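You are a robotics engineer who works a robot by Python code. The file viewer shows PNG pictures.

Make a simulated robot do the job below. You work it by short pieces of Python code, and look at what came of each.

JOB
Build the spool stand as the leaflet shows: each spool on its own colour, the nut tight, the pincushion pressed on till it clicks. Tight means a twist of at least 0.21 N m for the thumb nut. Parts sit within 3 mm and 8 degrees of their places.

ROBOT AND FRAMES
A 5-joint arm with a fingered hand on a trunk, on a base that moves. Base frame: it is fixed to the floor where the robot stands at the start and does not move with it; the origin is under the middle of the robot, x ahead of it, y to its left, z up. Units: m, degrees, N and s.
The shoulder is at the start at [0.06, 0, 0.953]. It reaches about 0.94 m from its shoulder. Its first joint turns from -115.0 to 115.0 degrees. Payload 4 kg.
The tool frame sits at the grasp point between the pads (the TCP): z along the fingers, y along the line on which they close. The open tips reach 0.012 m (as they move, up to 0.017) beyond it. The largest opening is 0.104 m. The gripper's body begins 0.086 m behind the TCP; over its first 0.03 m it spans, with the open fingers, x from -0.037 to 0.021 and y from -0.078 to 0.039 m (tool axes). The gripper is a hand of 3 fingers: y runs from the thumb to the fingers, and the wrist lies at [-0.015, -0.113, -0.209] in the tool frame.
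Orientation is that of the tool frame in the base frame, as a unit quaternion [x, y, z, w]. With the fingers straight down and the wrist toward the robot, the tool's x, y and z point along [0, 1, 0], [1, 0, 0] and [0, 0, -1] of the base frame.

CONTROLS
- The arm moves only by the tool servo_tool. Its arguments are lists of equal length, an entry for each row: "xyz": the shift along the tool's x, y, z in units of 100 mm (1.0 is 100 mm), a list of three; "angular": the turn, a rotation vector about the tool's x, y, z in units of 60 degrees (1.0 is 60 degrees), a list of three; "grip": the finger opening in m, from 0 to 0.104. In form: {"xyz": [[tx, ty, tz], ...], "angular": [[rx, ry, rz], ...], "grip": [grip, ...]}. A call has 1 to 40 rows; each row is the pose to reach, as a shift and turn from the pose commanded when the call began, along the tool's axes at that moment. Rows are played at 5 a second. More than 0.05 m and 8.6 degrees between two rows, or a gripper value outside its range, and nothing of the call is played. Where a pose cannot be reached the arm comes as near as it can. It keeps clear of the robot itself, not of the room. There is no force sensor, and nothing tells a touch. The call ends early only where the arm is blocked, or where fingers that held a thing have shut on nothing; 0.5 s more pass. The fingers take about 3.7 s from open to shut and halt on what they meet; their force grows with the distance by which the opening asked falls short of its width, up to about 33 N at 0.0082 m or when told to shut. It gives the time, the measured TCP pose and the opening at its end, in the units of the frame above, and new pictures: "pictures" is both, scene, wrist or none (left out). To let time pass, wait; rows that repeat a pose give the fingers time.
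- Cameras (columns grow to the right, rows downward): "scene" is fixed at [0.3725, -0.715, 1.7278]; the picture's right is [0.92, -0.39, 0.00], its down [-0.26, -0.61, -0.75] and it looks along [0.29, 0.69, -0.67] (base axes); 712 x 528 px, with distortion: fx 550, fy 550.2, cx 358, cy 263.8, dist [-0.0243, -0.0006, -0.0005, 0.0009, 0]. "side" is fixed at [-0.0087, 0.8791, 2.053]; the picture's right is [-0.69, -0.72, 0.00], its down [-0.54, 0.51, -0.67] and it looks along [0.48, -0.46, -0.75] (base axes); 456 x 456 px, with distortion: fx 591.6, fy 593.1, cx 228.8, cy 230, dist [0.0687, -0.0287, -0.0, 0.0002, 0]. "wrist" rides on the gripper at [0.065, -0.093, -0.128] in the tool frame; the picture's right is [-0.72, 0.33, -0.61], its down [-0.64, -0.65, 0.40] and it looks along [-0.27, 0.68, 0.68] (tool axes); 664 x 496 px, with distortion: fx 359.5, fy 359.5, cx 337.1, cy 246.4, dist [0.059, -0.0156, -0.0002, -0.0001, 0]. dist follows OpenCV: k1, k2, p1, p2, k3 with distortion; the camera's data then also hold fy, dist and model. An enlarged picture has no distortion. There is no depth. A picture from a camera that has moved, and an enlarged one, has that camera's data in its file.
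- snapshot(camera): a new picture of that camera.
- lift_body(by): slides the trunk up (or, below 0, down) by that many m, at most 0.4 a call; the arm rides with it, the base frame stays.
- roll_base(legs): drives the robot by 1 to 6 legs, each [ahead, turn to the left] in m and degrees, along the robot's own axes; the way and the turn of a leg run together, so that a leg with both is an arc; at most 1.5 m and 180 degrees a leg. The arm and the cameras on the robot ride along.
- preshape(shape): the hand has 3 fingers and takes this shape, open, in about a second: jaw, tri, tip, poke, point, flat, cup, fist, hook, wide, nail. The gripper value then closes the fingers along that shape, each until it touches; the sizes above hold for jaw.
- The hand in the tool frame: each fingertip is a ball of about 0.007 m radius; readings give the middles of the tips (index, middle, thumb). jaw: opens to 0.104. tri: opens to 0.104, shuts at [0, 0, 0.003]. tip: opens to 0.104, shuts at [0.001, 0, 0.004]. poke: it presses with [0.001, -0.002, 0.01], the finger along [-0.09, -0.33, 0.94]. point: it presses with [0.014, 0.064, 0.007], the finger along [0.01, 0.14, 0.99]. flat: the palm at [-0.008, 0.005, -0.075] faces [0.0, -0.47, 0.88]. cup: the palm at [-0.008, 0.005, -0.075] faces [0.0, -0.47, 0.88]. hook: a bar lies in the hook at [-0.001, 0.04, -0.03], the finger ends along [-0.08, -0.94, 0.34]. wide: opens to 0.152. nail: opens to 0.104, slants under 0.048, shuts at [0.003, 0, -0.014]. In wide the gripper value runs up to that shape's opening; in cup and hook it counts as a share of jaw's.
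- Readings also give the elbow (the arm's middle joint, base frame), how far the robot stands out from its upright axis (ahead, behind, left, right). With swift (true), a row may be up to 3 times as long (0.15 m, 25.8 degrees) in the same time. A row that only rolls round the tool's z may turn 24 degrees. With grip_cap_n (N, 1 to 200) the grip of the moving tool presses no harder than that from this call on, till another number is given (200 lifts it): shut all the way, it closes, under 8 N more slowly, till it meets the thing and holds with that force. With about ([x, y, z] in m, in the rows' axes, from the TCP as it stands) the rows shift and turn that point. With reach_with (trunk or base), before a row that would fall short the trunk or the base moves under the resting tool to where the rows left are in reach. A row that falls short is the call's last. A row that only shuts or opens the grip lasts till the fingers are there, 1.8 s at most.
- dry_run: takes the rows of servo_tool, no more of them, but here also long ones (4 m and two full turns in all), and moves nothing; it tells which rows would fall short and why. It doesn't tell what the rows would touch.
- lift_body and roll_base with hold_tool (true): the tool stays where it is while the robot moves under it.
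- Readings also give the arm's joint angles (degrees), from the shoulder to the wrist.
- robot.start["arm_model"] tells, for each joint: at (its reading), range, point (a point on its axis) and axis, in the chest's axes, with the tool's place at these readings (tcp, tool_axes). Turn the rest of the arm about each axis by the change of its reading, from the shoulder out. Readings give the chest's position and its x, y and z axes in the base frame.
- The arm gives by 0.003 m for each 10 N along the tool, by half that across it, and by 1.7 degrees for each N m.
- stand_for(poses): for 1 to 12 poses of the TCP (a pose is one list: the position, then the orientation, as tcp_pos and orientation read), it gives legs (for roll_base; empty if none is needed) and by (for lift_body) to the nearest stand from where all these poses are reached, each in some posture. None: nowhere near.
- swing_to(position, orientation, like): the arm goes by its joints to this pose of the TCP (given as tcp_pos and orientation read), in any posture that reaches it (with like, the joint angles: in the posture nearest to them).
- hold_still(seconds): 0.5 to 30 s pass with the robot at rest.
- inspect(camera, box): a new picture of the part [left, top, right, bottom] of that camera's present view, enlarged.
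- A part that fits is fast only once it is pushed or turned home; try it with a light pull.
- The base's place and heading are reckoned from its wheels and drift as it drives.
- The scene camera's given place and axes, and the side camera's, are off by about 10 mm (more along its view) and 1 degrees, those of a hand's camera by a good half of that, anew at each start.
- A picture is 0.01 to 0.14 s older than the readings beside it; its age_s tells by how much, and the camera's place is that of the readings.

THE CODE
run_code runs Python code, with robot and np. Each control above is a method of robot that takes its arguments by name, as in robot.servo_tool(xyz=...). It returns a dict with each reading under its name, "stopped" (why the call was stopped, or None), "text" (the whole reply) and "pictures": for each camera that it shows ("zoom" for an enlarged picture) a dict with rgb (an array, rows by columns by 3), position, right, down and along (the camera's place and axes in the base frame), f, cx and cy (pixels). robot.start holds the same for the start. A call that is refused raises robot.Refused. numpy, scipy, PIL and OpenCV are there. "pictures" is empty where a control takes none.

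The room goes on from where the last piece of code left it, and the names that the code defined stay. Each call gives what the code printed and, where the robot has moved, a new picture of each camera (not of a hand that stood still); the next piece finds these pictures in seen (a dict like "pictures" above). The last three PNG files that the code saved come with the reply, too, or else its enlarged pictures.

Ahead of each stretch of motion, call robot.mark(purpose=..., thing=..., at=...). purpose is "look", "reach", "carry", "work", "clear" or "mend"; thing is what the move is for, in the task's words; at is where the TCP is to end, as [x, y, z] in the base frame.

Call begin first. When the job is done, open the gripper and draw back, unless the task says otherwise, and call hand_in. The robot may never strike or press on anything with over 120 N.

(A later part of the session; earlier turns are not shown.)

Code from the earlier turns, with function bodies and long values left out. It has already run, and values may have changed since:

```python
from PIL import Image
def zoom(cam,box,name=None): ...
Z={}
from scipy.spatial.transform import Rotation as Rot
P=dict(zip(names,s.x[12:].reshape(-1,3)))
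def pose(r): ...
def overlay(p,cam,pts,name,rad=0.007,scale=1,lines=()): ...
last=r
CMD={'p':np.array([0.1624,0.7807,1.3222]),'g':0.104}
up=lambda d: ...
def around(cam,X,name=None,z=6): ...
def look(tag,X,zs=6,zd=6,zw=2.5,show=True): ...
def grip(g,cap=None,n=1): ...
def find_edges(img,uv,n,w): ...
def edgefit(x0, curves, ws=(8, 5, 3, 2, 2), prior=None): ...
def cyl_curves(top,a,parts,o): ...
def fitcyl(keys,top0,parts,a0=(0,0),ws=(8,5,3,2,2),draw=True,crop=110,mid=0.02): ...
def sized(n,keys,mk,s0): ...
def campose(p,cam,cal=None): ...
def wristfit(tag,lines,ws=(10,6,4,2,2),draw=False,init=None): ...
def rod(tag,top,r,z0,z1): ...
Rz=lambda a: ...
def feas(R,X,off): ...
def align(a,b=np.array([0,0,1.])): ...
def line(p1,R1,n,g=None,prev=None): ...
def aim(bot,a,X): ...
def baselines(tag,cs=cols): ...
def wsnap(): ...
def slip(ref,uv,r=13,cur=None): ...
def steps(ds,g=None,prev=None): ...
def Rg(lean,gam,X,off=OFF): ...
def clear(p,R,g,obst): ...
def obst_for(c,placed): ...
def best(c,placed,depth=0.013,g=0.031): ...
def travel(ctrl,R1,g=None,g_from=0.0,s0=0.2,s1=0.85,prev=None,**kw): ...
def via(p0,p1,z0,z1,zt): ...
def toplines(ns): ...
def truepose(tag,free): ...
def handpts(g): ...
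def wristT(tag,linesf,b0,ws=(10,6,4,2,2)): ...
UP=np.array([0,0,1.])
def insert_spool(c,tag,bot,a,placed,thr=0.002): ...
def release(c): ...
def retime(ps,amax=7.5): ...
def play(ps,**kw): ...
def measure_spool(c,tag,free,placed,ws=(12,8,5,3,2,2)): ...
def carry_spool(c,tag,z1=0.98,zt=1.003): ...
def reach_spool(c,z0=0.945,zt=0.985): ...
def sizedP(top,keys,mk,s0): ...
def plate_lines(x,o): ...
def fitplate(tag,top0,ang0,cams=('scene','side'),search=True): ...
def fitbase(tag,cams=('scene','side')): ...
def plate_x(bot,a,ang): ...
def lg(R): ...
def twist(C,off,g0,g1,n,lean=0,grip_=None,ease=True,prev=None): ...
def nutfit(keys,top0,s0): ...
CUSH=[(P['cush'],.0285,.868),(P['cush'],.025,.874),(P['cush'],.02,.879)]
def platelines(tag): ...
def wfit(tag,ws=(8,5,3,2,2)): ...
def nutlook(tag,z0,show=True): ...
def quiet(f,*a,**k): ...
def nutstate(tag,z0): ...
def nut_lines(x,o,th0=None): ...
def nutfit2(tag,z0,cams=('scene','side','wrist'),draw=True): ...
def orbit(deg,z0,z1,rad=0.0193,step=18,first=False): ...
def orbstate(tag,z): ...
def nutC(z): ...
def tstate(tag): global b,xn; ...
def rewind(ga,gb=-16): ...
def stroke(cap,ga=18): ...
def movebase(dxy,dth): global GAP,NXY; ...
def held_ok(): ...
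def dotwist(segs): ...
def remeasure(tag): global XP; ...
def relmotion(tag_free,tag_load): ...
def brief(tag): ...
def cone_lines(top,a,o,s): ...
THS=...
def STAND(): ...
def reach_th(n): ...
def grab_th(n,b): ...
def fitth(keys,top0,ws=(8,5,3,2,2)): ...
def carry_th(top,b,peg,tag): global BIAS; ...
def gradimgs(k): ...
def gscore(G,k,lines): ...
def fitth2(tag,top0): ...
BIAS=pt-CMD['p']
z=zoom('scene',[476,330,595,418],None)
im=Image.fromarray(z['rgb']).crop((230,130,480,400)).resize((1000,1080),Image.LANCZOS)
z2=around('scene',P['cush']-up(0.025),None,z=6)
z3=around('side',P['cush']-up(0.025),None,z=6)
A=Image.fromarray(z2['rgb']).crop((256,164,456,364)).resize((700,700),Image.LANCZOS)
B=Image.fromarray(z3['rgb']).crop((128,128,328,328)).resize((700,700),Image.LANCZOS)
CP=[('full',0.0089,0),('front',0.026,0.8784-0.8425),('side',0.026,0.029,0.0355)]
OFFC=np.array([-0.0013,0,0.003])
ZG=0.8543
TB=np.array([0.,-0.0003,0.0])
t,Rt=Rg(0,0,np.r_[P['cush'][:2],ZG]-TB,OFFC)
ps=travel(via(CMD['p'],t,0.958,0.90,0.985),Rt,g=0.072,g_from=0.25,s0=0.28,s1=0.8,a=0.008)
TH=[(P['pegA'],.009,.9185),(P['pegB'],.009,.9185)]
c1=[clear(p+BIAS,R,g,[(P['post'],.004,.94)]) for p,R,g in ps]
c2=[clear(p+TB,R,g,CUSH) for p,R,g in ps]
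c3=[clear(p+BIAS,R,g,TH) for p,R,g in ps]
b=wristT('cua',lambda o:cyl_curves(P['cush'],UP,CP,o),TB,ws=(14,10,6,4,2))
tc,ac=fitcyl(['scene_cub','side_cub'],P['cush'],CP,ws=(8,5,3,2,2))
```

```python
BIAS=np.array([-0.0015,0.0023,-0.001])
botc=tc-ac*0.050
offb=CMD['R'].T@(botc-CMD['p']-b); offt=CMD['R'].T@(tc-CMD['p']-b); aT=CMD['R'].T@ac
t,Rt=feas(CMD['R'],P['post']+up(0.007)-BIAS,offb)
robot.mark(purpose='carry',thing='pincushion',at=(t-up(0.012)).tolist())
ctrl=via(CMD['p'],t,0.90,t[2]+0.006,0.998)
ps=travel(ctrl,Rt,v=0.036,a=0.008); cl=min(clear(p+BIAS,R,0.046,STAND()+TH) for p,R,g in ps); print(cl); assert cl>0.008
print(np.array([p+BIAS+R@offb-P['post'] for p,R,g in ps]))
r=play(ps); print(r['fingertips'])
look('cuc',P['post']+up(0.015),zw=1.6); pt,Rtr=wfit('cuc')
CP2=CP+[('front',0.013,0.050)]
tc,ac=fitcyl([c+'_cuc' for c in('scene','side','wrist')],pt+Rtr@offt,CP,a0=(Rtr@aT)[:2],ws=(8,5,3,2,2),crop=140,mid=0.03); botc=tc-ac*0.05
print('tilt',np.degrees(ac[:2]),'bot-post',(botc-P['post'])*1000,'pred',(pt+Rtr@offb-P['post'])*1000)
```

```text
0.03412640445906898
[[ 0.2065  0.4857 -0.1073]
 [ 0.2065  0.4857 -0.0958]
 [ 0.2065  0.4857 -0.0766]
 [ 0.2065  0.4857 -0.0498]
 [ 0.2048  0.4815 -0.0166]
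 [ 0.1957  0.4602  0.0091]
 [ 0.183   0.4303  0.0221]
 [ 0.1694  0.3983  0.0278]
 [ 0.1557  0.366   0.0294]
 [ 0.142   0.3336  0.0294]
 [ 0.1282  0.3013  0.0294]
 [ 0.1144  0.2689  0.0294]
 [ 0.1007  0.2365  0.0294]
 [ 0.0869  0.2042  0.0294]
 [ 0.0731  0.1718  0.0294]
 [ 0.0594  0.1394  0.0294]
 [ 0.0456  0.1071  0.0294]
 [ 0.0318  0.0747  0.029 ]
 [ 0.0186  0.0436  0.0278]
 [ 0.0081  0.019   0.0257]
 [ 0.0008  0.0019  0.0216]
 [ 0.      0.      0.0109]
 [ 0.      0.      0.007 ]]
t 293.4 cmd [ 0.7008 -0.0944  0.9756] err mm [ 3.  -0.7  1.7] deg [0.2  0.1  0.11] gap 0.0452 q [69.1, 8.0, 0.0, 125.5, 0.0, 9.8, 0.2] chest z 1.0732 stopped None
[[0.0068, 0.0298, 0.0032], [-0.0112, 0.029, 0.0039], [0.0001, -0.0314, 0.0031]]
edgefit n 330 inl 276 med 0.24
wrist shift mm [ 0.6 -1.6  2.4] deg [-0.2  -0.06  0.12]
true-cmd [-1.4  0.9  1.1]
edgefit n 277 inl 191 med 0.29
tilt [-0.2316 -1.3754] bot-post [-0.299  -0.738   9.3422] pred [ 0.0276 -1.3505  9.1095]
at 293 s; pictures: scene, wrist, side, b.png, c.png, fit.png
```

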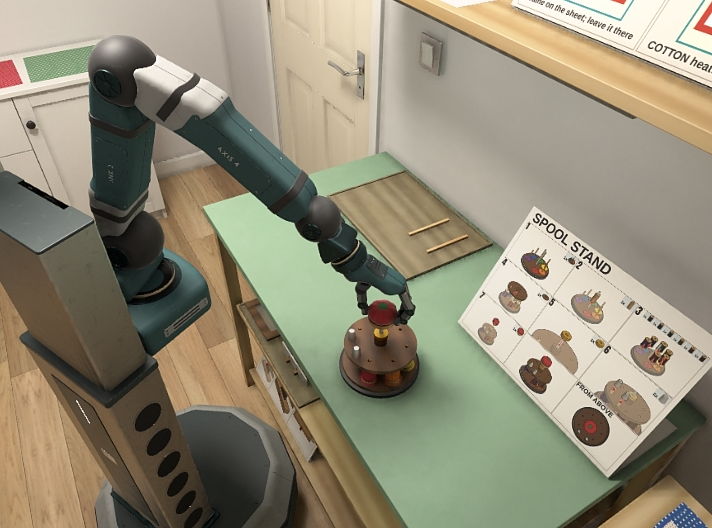

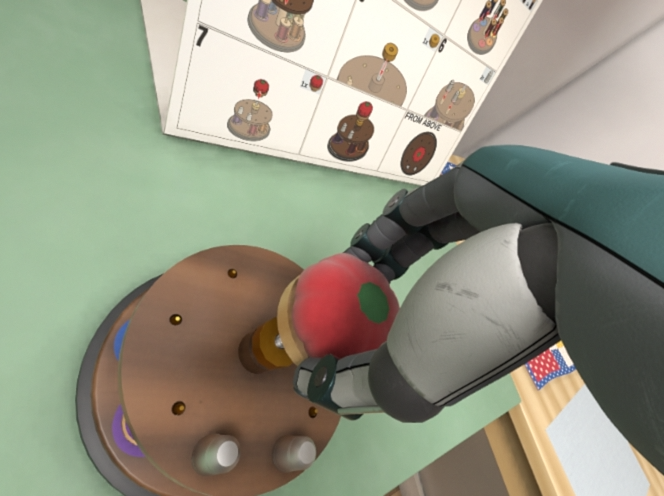

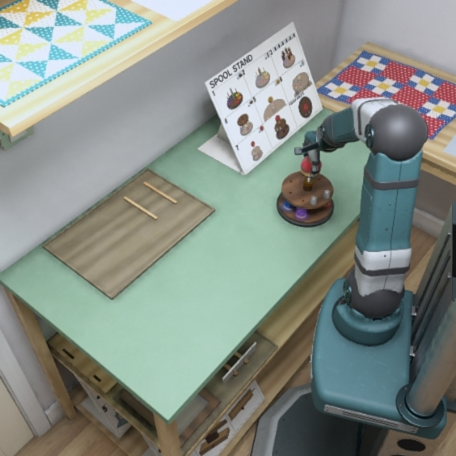

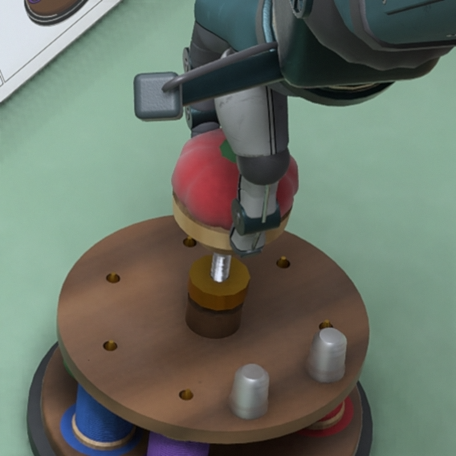

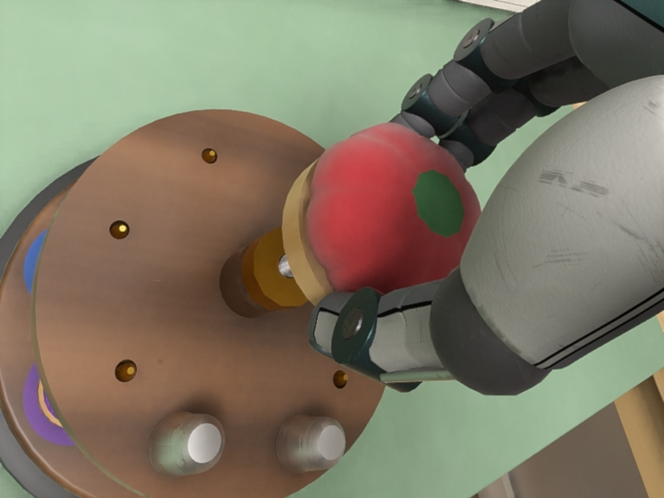

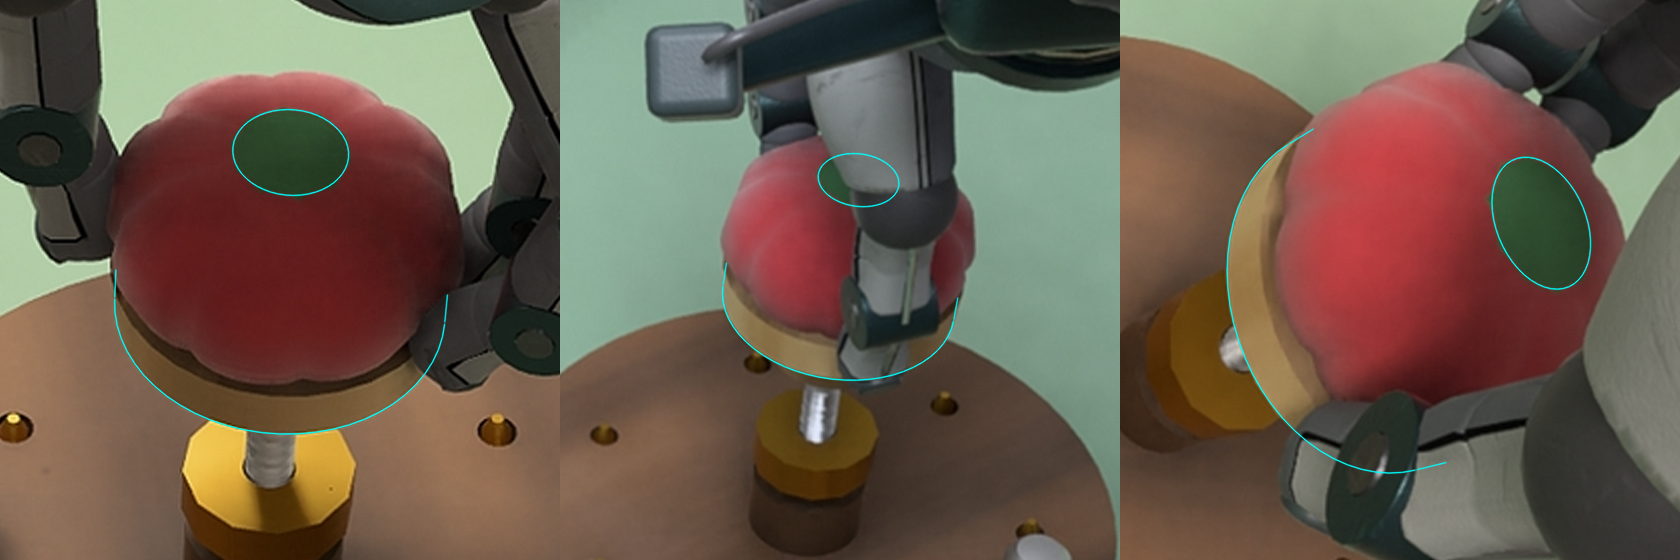

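```python
BIAS=pt-CMD['p']
def custate(tag,show=True):
    global offt,aT
    look(tag,P['post']+up(0.010),zw=1.6,show=show); pt,Rtr=wfit(tag)
    tc,ac=fitcyl([c+'_'+tag for c in('scene','side','wrist')],pt+Rtr@offt,CP,a0=(Rtr@aT)[:2],ws=(8,5,3,2,2),crop=140,mid=0.03); bc=tc-ac*0.05
    print('tilt',np.degrees(ac[:2]).round(2),'bot-post',((bc-P['post'])*1000).round(2),'slip in tool',((Rtr.T@(tc-pt)-offt)*1000).round(2),last['fingertips'])
    return tc,ac,pt,Rtr
offt=Rtr.T@(tc-pt); aT=Rtr.T@ac
p1,R1=aim(botc,ac,P['post']+up(0.002)); print(p1-CMD['p'],np.degrees(Rot.from_matrix(CMD['R'].T@R1).as_rotvec()))
r=play(steps([up(-0.002),up(-0.004),up(-0.006)],prev=line(p1,R1,3)))
tc,ac,pt,Rtr=custate('cud')
```

```text
[ 0.0004  0.0014 -0.0073] [-0.6475 -1.2356 -1.9435]
t 294.9 cmd [ 0.7012 -0.093   0.9622] err mm [ 1.3 -1.7  0.6] deg [0.19 0.11 0.16] gap 0.0451 q [68.8, 9.2, 0.0, 127.1, 0.0, 6.1, -1.8] chest z 1.0732 stopped None
edgefit n 304 inl 271 med 0.24
wrist shift mm [-0.2  0.1 -0.9] deg [-0.13  0.04  0.19]
true-cmd [-2.   1.   0.1]
edgefit n 276 inl 202 med 0.39
tilt [-0.05 -0.15] bot-post [-0.66 -0.   -5.18] slip in tool [-0.28  0.11  0.18] [[0.0068, 0.0298, 0.0032], [-0.0112, 0.029, 0.0039], [0.0001, -0.0314, 0.0031]]
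at 295 s; pictures: scene, wrist, side, b.png, c.png, fit.png
```

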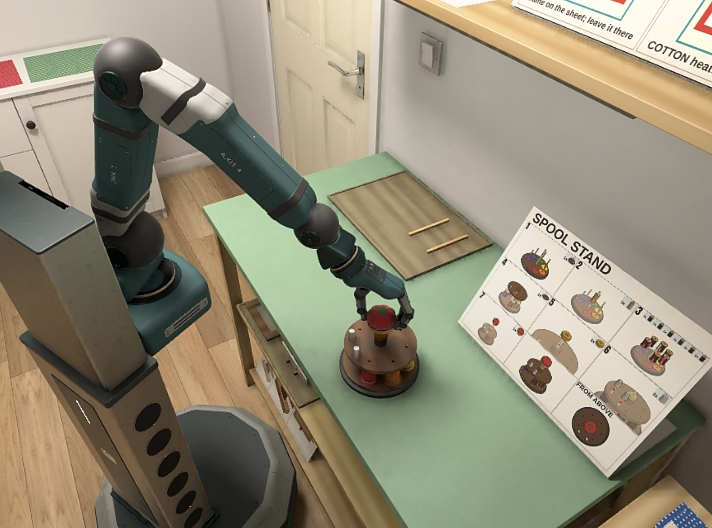

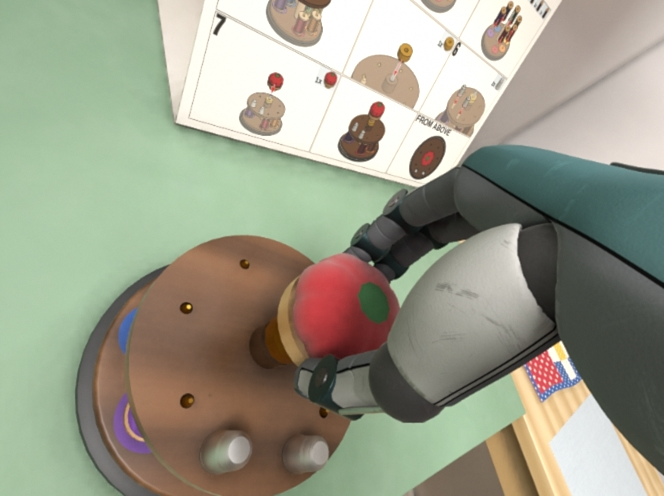

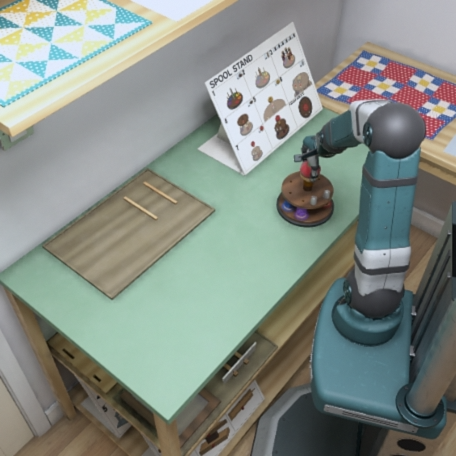

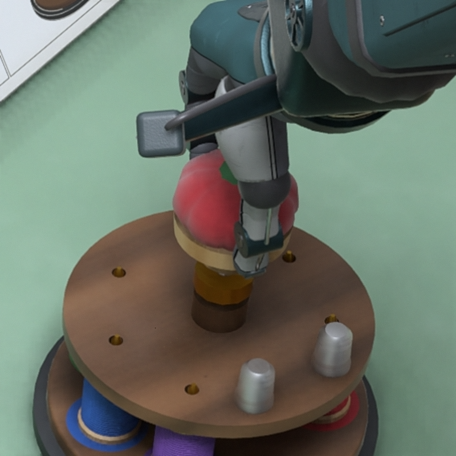

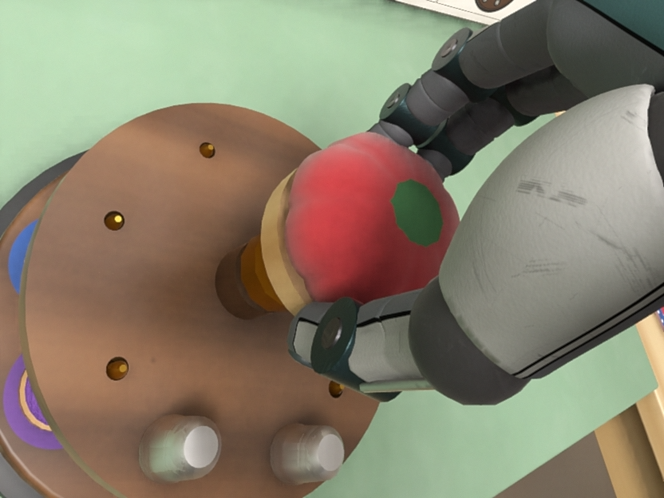

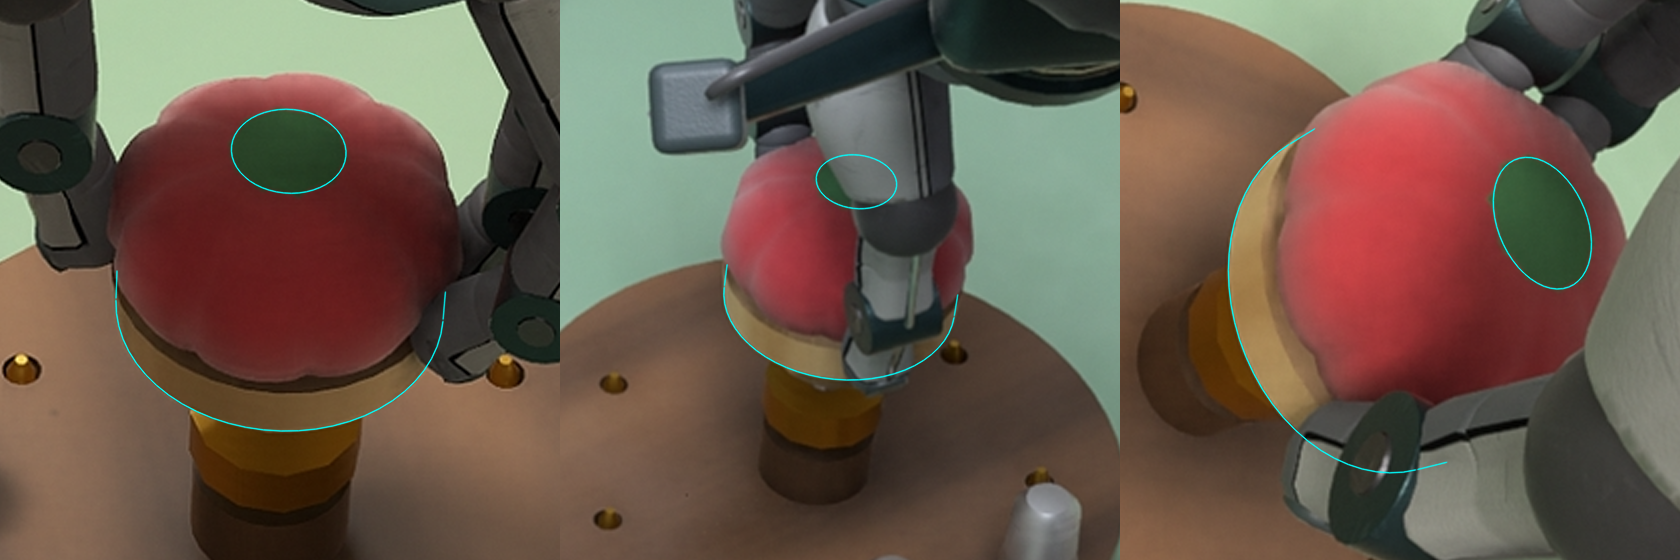

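```python
BIAS=pt-CMD['p']; offt=Rtr.T@(tc-pt); aT=Rtr.T@ac; B0=BIAS.copy()
robot.mark(purpose='work',thing='pincushion',at=(CMD['p']-up(0.011)).tolist())
r=play(steps([up(-d) for d in (0.002,0.004,0.006,0.008,0.0095,0.011)]))
BIAS=B0+up(pose(r)[0][2]-CMD['p'][2]-0.0005)
tc,ac,pt,Rtr=custate('cue')
```

```text
t 296.1 cmd [ 0.7012 -0.093   0.9512] err mm [ 2.3 -1.2  7.4] deg [-0.01  0.    0.16] gap 0.0452 q [68.8, 9.9, 0.0, 127.3, 0.0, 5.0, -1.7] chest z 1.0739 stopped None
edgefit n 291 inl 255 med 0.24
wrist shift mm [ 0.7 -0.1 -0. ] deg [0.04 0.2  0.34]
true-cmd [-1.3  0.6  7.2]
edgefit n 263 inl 181 med 0.31
tilt [-0.14 -0.23] bot-post [-0.02 -0.29 -8.55] slip in tool [-0.07 -0.04 -0.5 ] [[0.0068, 0.0298, 0.0032], [-0.0112, 0.029, 0.0039], [0.0001, -0.0314, 0.0031]]
at 296 s; pictures: scene, wrist, side, b.png, c.png, fit.png
```

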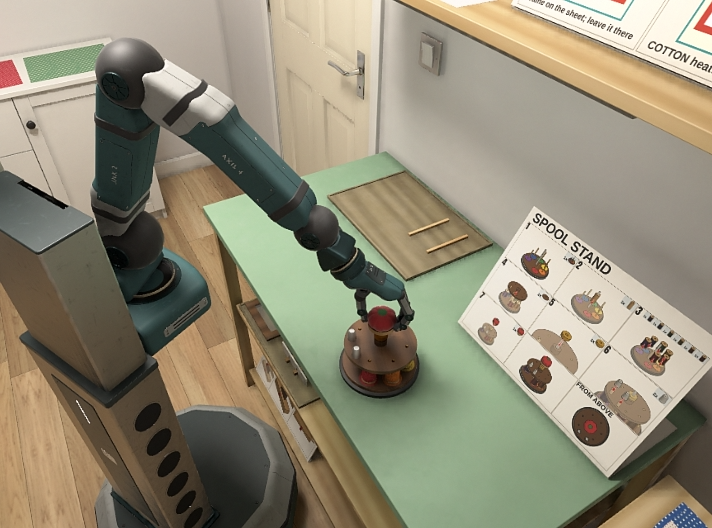

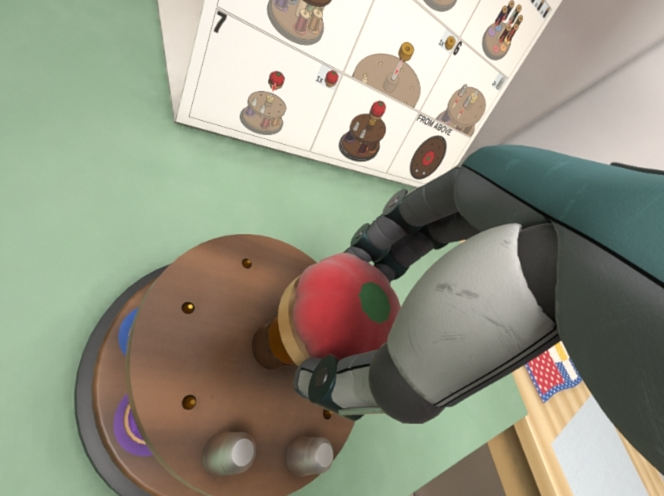

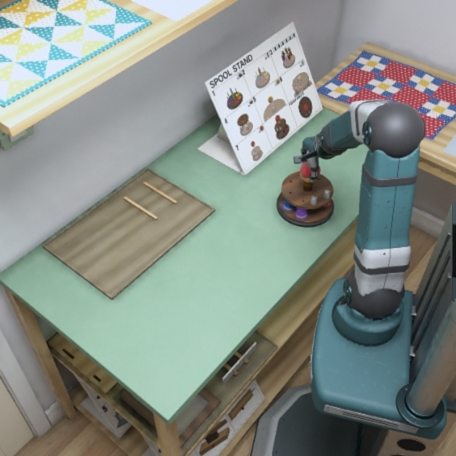

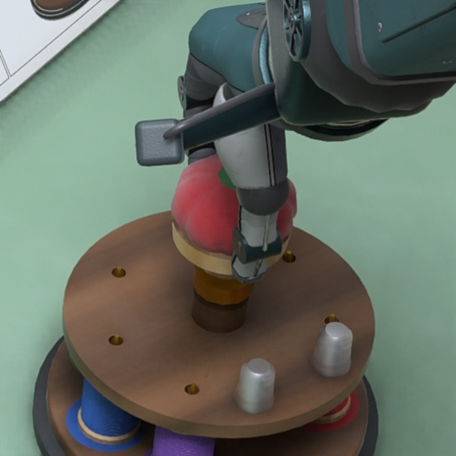

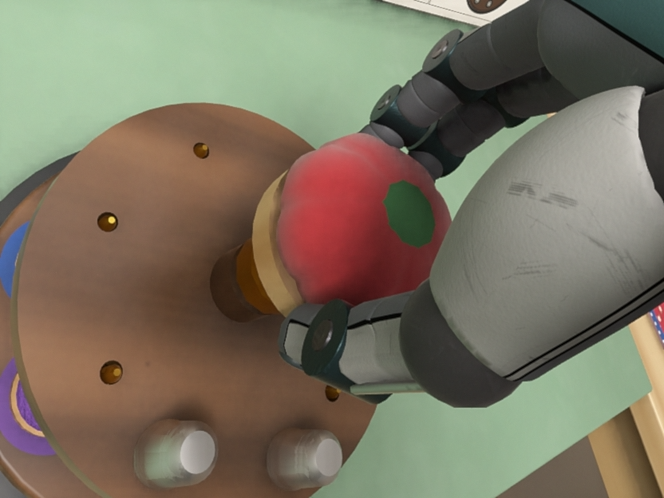

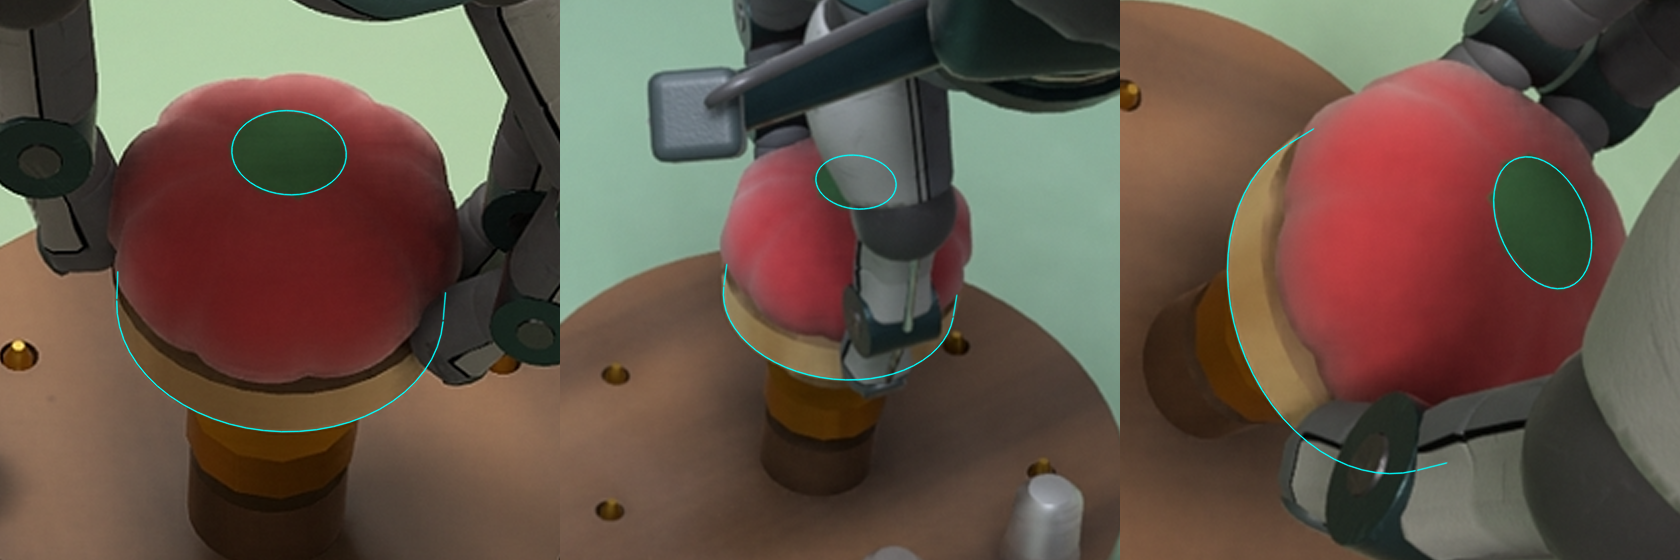

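```python
acc=[]
for i in range(4): 
    z=zoom('scene',[476,330,595,418],None); acc.append(z['rgb'].astype(float))
LF=np.mean(acc,0).astype(np.uint8)
im=Image.fromarray(LF).crop((230,130,480,400)).resize((1000,1080),Image.LANCZOS)
im.crop((500,60,940,540)).resize((1100,1200),Image.LANCZOS).save('a.png')
zw=zoom('wrist',[305,75,415,157],'b.png')
```

```text
at 296 s; pictures: a.png, b.png
```

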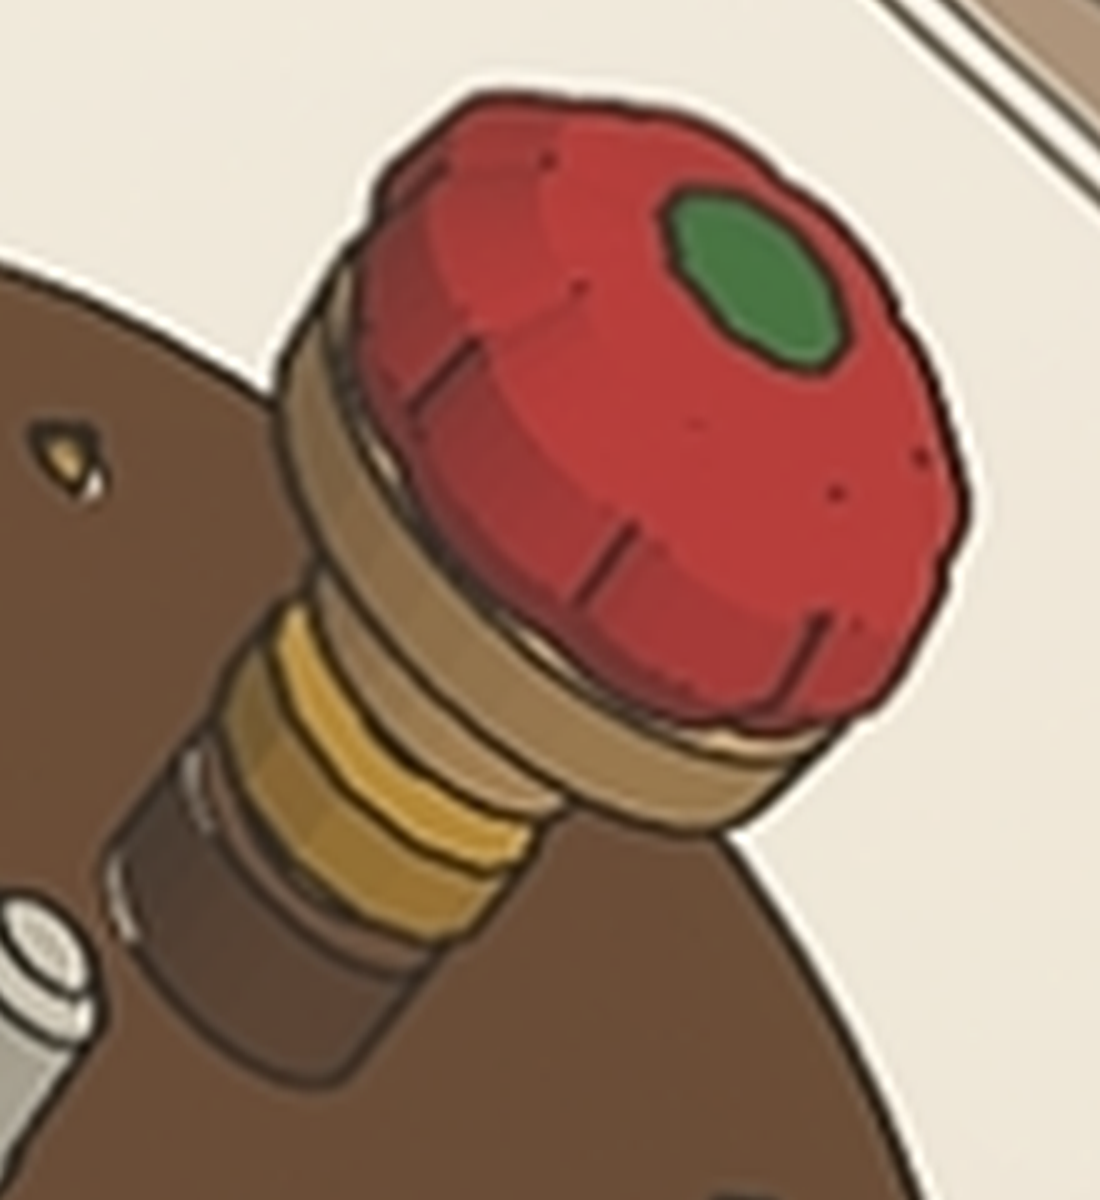

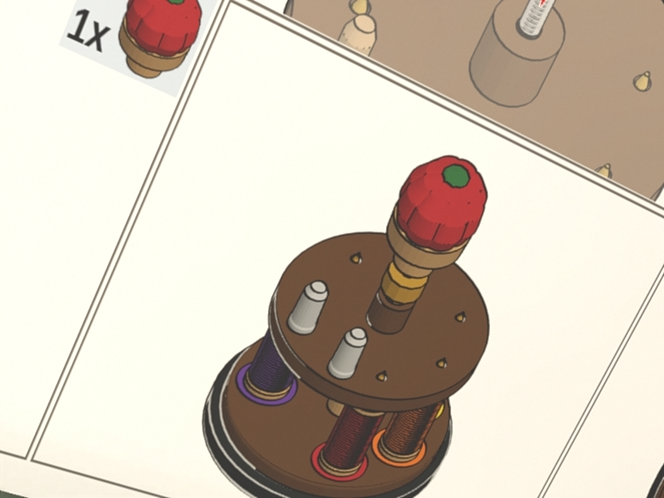

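```python
from scipy.optimize import least_squares
from scipy import ndimage as ndi
from PIL import ImageDraw
A=np.array(im).astype(float); G=A.max(2)
ridge=ndi.gaussian_filter(ndi.grey_closing(G,size=(13,13))-G,1.5)/ (ndi.gaussian_filter(G,6)+20)
O=np.r_[P['post'][:2],0.8963]
pts=[(P['pegA']+up(.008),(424,264)),(P['pegB']+up(.008),(515,440)),(P['tip_blue']-up(.002),(527,243)),(P['tip_red']-up(.002),(572,590)),(P['tip_orange']-up(.002),(740,652)),(P['tip_yellow']-up(.002),(801,552)),(O,(594,445)),(O+up(.085),(802,171)),(P['ft_red'],(443,759)),(P['ft_orange'],(607,822)),(P['ft_purple'],(277,434))]
X=np.array([(p-O)*10 for p,_ in pts]); U=np.array([u for _,u in pts],float)
def pj(m,X):
    M=np.r_[m[:11],1].reshape(3,4); h=np.c_[X,np.ones(len(X))]@M.T; return h[:,:2]/h[:,2:]*500+500
Aff=np.linalg.lstsq(np.c_[X,np.ones(len(X))],(U-500)/500,rcond=None)[0].T
m=least_squares(lambda m:(pj(m,X)-U).ravel(),np.r_[Aff.ravel(),0,0,0]).x; print(np.abs(pj(m,X)-U).max())
M=np.r_[m,1].reshape(3,4); cc=-np.linalg.solve(M[:,:3],M[:,3])/10+O; print(cc)
def LL(h):
    L=cyl_curves(O,UP,[('full',.072,0),('front',.072,.008),('front',.013,0),('front',.013,-.014)],cc)
    for k in('pegA','pegB'): L+=cyl_curves(P[k]+up(.008),UP,[('full',.005,0),('front',.009,.022)],cc)
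    for k in('red','orange','purple'): L+=cyl_curves(P['ft_'+k],UP,[('front',.0195,0)],cc)
    L+=cyl_curves(O+up(h),UP,[('full',.0089,0),('front',.026,.036),('front',.026,.027),('front',.013,.05)],cc)
    return L
x=np.r_[m,.085]
for w in (10,7,5,4,3,3):
    T=[];N=[];W=[]
    for L in LL(x[11]):
        u=pj(x,(L-O)*10); t=np.gradient(u,axis=0); n=np.c_[-t[:,1],t[:,0]]; n/=np.linalg.norm(n,axis=1)[:,None]
        s=np.linspace(-w,w,41); Q=u[:,None]+s[None,:,None]*n[:,None]; v=ndi.map_coordinates(ridge,[Q[...,1],Q[...,0]],order=1); j=v.argmax(1)
        T.append(u+s[j][:,None]*n); N.append(n); W.append((v.max(1)>0.1)&(j>0)&(j<40))
    T,N,W=map(np.concatenate,(T,N,W))
    x=least_squares(lambda x:((pj(x,(np.vstack(LL(x[11]))-O)*10)-T)*N).sum(1)*W,x,loss='soft_l1',x_scale='jac').x; print(w,W.mean(),x[11])
d=im.copy(); dr=ImageDraw.Draw(d)
for L in LL(x[11])+cyl_curves(np.r_[O[:2],.9241],UP,[('front',.0138,0)],cc): dr.line([tuple(p) for p in pj(x,(L-O)*10)],fill=(0,255,255))
d.save('a.png'); print('seat: bot-post mm',(O[2]+x[11]-0.05-P['post'][2])*1000)
```

```text
1.958104571218655
[ 38.1514  17.2702 -25.0047]
10 0.6673003802281369 0.08523112551670774
7 0.6368821292775665 0.08504310624923747
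5 0.6007604562737643 0.0849065081473368
4 0.5760456273764258 0.08478263549756894
3 0.5475285171102662 0.08478500003049065
3 0.5456273764258555 0.08475886108405759
seat: bot-post mm -8.841138915942404
at 296 s; pictures: a.png
```

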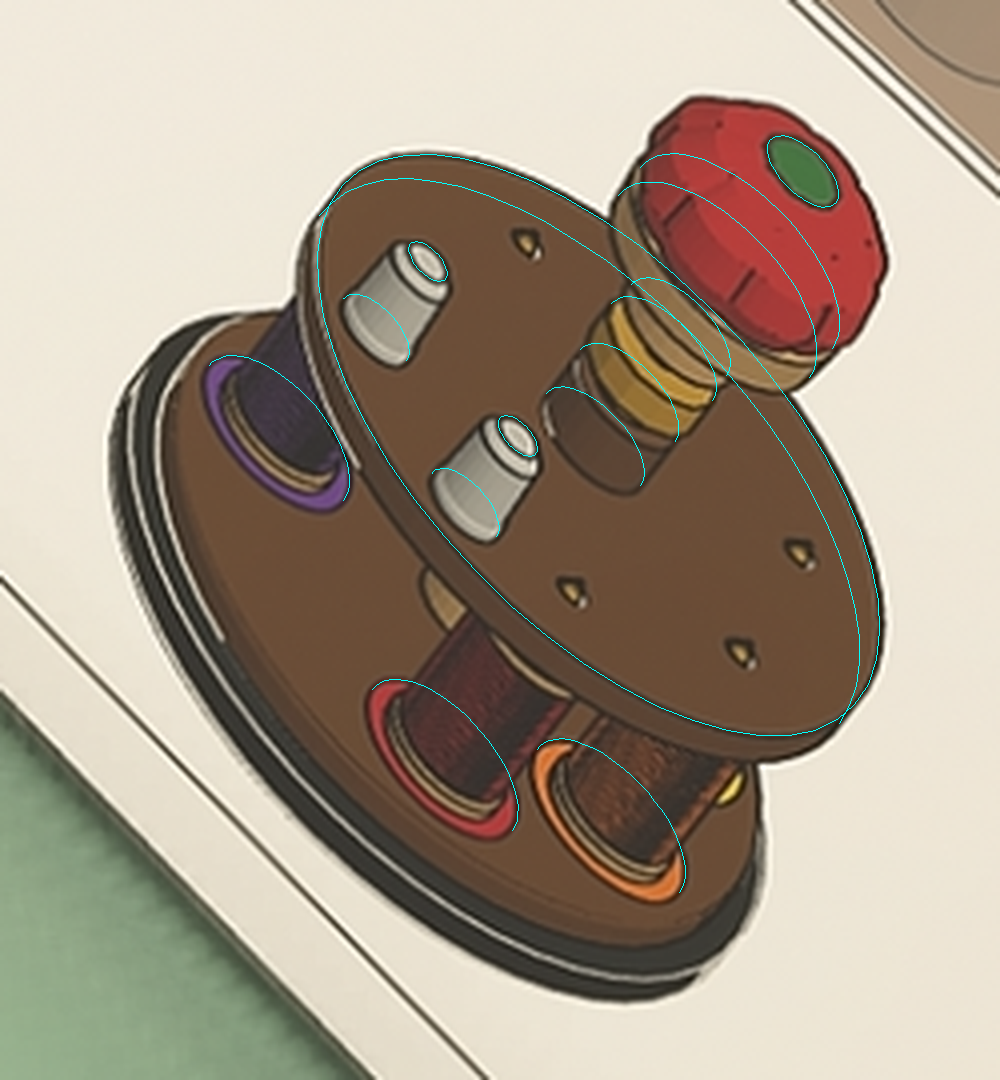

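```python
cc=2*O-cc
for h0 in (0.082,0.085):
    X[7,2]=h0*10; m=least_squares(lambda m:(pj(m,X)-U).ravel(),np.r_[Aff.ravel(),0,0,0]).x; x=np.r_[m,h0]
    for w in (10,7,5,4,3,3,3,3):
        T=[];N=[];W=[]
        for L in LL(x[11]):
            u=pj(x,(L-O)*10); t=np.gradient(u,axis=0); n=np.c_[-t[:,1],t[:,0]]; n/=np.linalg.norm(n,axis=1)[:,None]
            s=np.linspace(-w,w,41); Q=u[:,None]+s[None,:,None]*n[:,None]; v=ndi.map_coordinates(ridge,[Q[...,1],Q[...,0]],order=1); j=v.argmax(1)
            T.append(u+s[j][:,None]*n); N.append(n); W.append((v.max(1)>0.1)&(j>0)&(j<40))
        T,N,W=map(np.concatenate,(T,N,W))
        x=least_squares(lambda x:((pj(x,(np.vstack(LL(x[11]))-O)*10)-T)*N).sum(1)*W,x,loss='soft_l1',x_scale='jac').x
    print(W.mean(),'seat: bot-post mm',(O[2]+x[11]-0.05-P['post'][2])*1000)
d=im.copy(); dr=ImageDraw.Draw(d)
for L in LL(x[11])+cyl_curves(np.r_[O[:2],.9241],UP,[('front',.0138,0)],cc): dr.line([tuple(p) for p in pj(x,(L-O)*10)],fill=(0,255,255))
d.save('a.png')
```

```text
0.9049429657794676 seat: bot-post mm -9.454013018088236
0.9049429657794676 seat: bot-post mm -9.456259340601903
at 296 s; pictures: a.png
```

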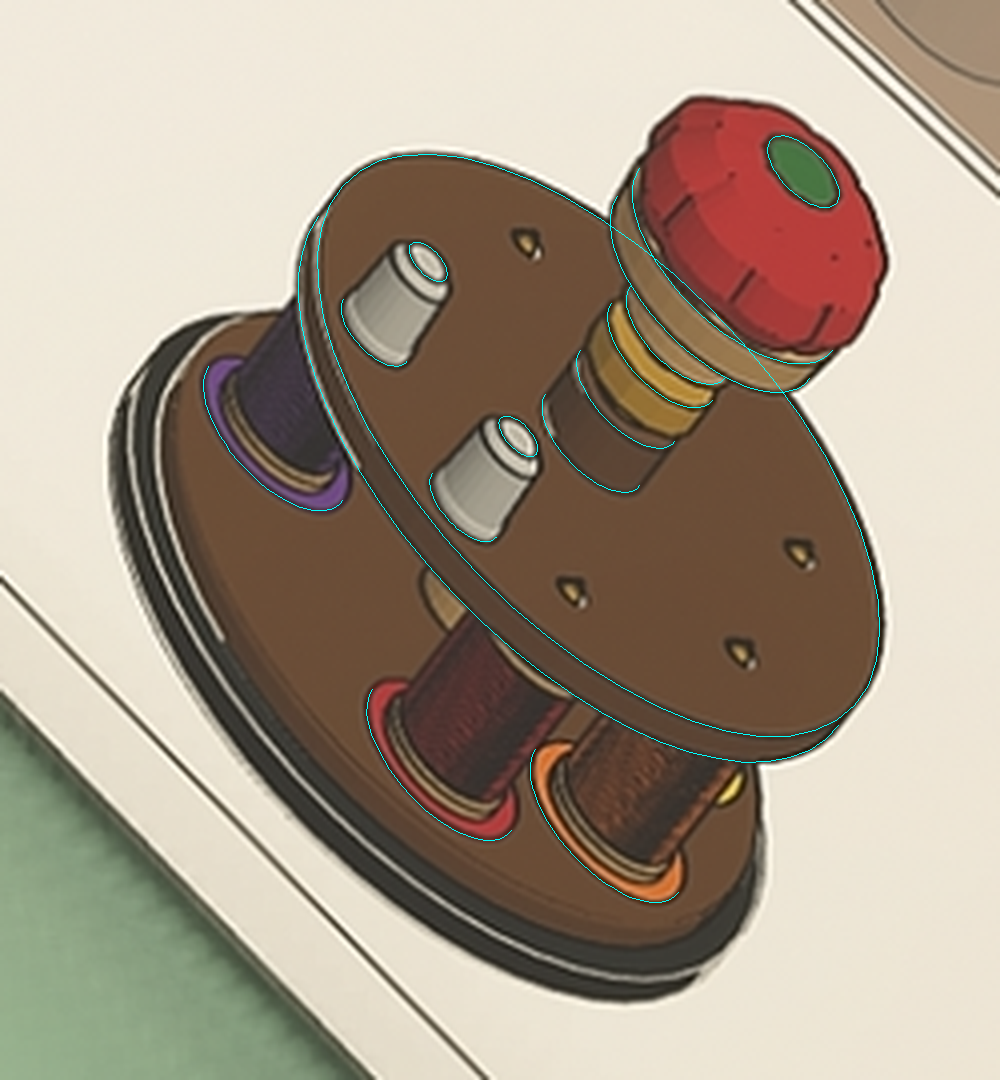

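```python
r=play(steps([up(-0.0015),up(-0.003)]))
BIAS=B0+up(pose(r)[0][2]-CMD['p'][2]-0.0005)
tc,ac,pt,Rtr=custate('cuf',show=False)
```

```text
t 296.9 cmd [ 0.7012 -0.093   0.9482] err mm [ 2.8 -1.5  9.9] deg [-0.16  0.05  0.16] gap 0.0452 q [68.8, 10.2, 0.0, 127.1, 0.0, 4.9, -1.7] chest z 1.0736 stopped None
edgefit n 295 inl 259 med 0.25
wrist shift mm [ 1.  -0.1 -0.4] deg [0.11 0.33 0.36]
true-cmd [-0.8  0.4  9.6]
edgefit n 254 inl 187 med 0.29
tilt [-0.01 -0.2 ] bot-post [-0.12 -0.26 -8.62] slip in tool [-0.13 -0.54 -1.02] [[0.0066, 0.0294, 0.0032], [-0.0109, 0.0285, 0.0022], [0.0004, -0.0323, 0.0033]]
at 297 s; pictures: scene, wrist, side, fit.png
```

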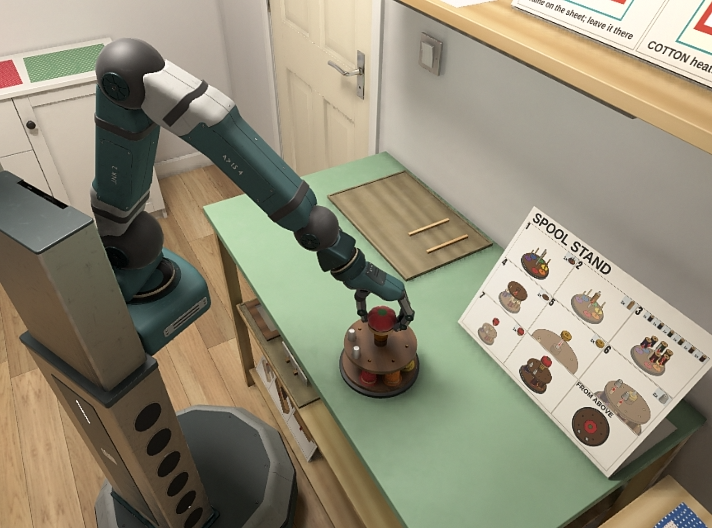

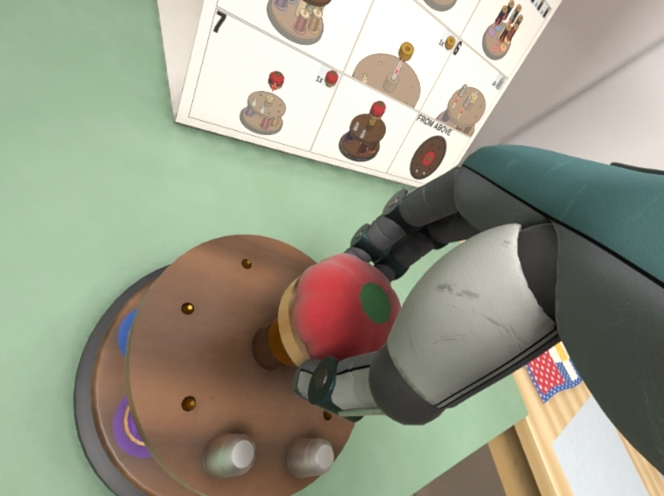

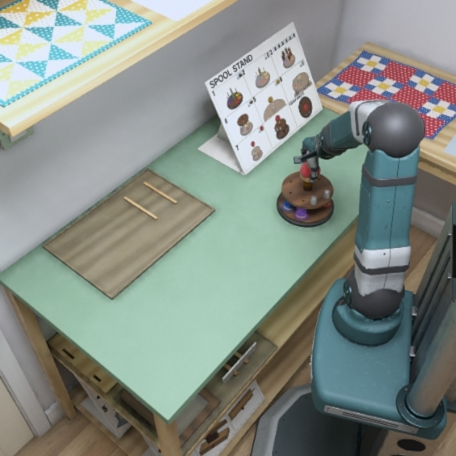

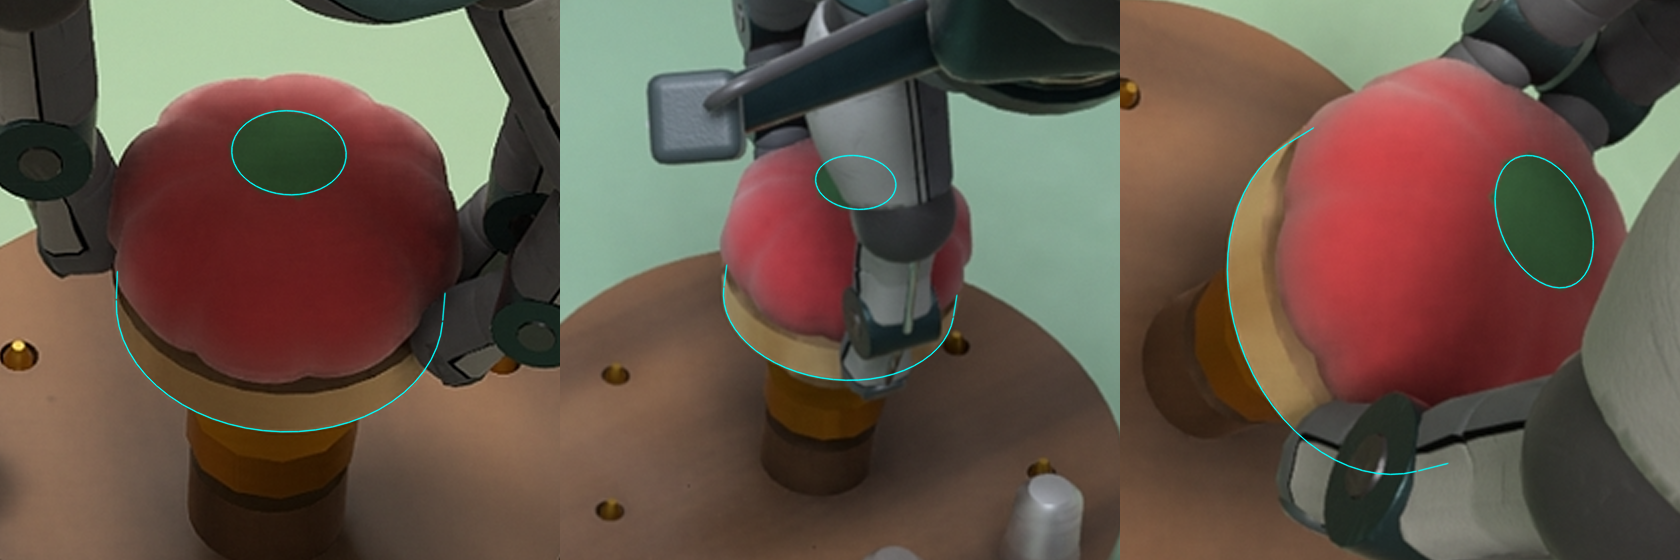

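```python
robot.mark(purpose='work',thing='pincushion',at=[float(CMD['p'][0]),float(CMD['p'][1]),0.961])
dz=0.961-CMD['p'][2]
r=play(steps([up(dz*s) for s in (0.3,0.6,0.85,1.0)]))
BIAS=B0+up(pose(r)[0][2]-CMD['p'][2]-0.0005)
tc,ac,pt,Rtr=custate('cug',show=False)
```

```text
t 297.8 cmd [ 0.7012 -0.093   0.961 ] err mm [ 2.8 -1.2 -1.9] deg [0.24 0.26 0.  ] gap 0.0452 q [68.7, 9.7, 0.0, 127.1, 0.0, 5.7, -1.6] chest z 1.0741 stopped None
edgefit n 301 inl 264 med 0.24
wrist shift mm [ 1.5 -0.4  0.4] deg [-0.15  0.02  0.3 ]
true-cmd [-0.9  0.7 -2.1]
edgefit n 269 inl 191 med 0.28
tilt [-0.09 -0.23] bot-post [-0.01 -0.22 -8.61] slip in tool [-0.22 -0.43  0.02] [[0.0066, 0.0294, 0.0032], [-0.0112, 0.0288, 0.0046], [0.0004, -0.0323, 0.0033]]
at 298 s; pictures: scene, wrist, side, fit.png
```

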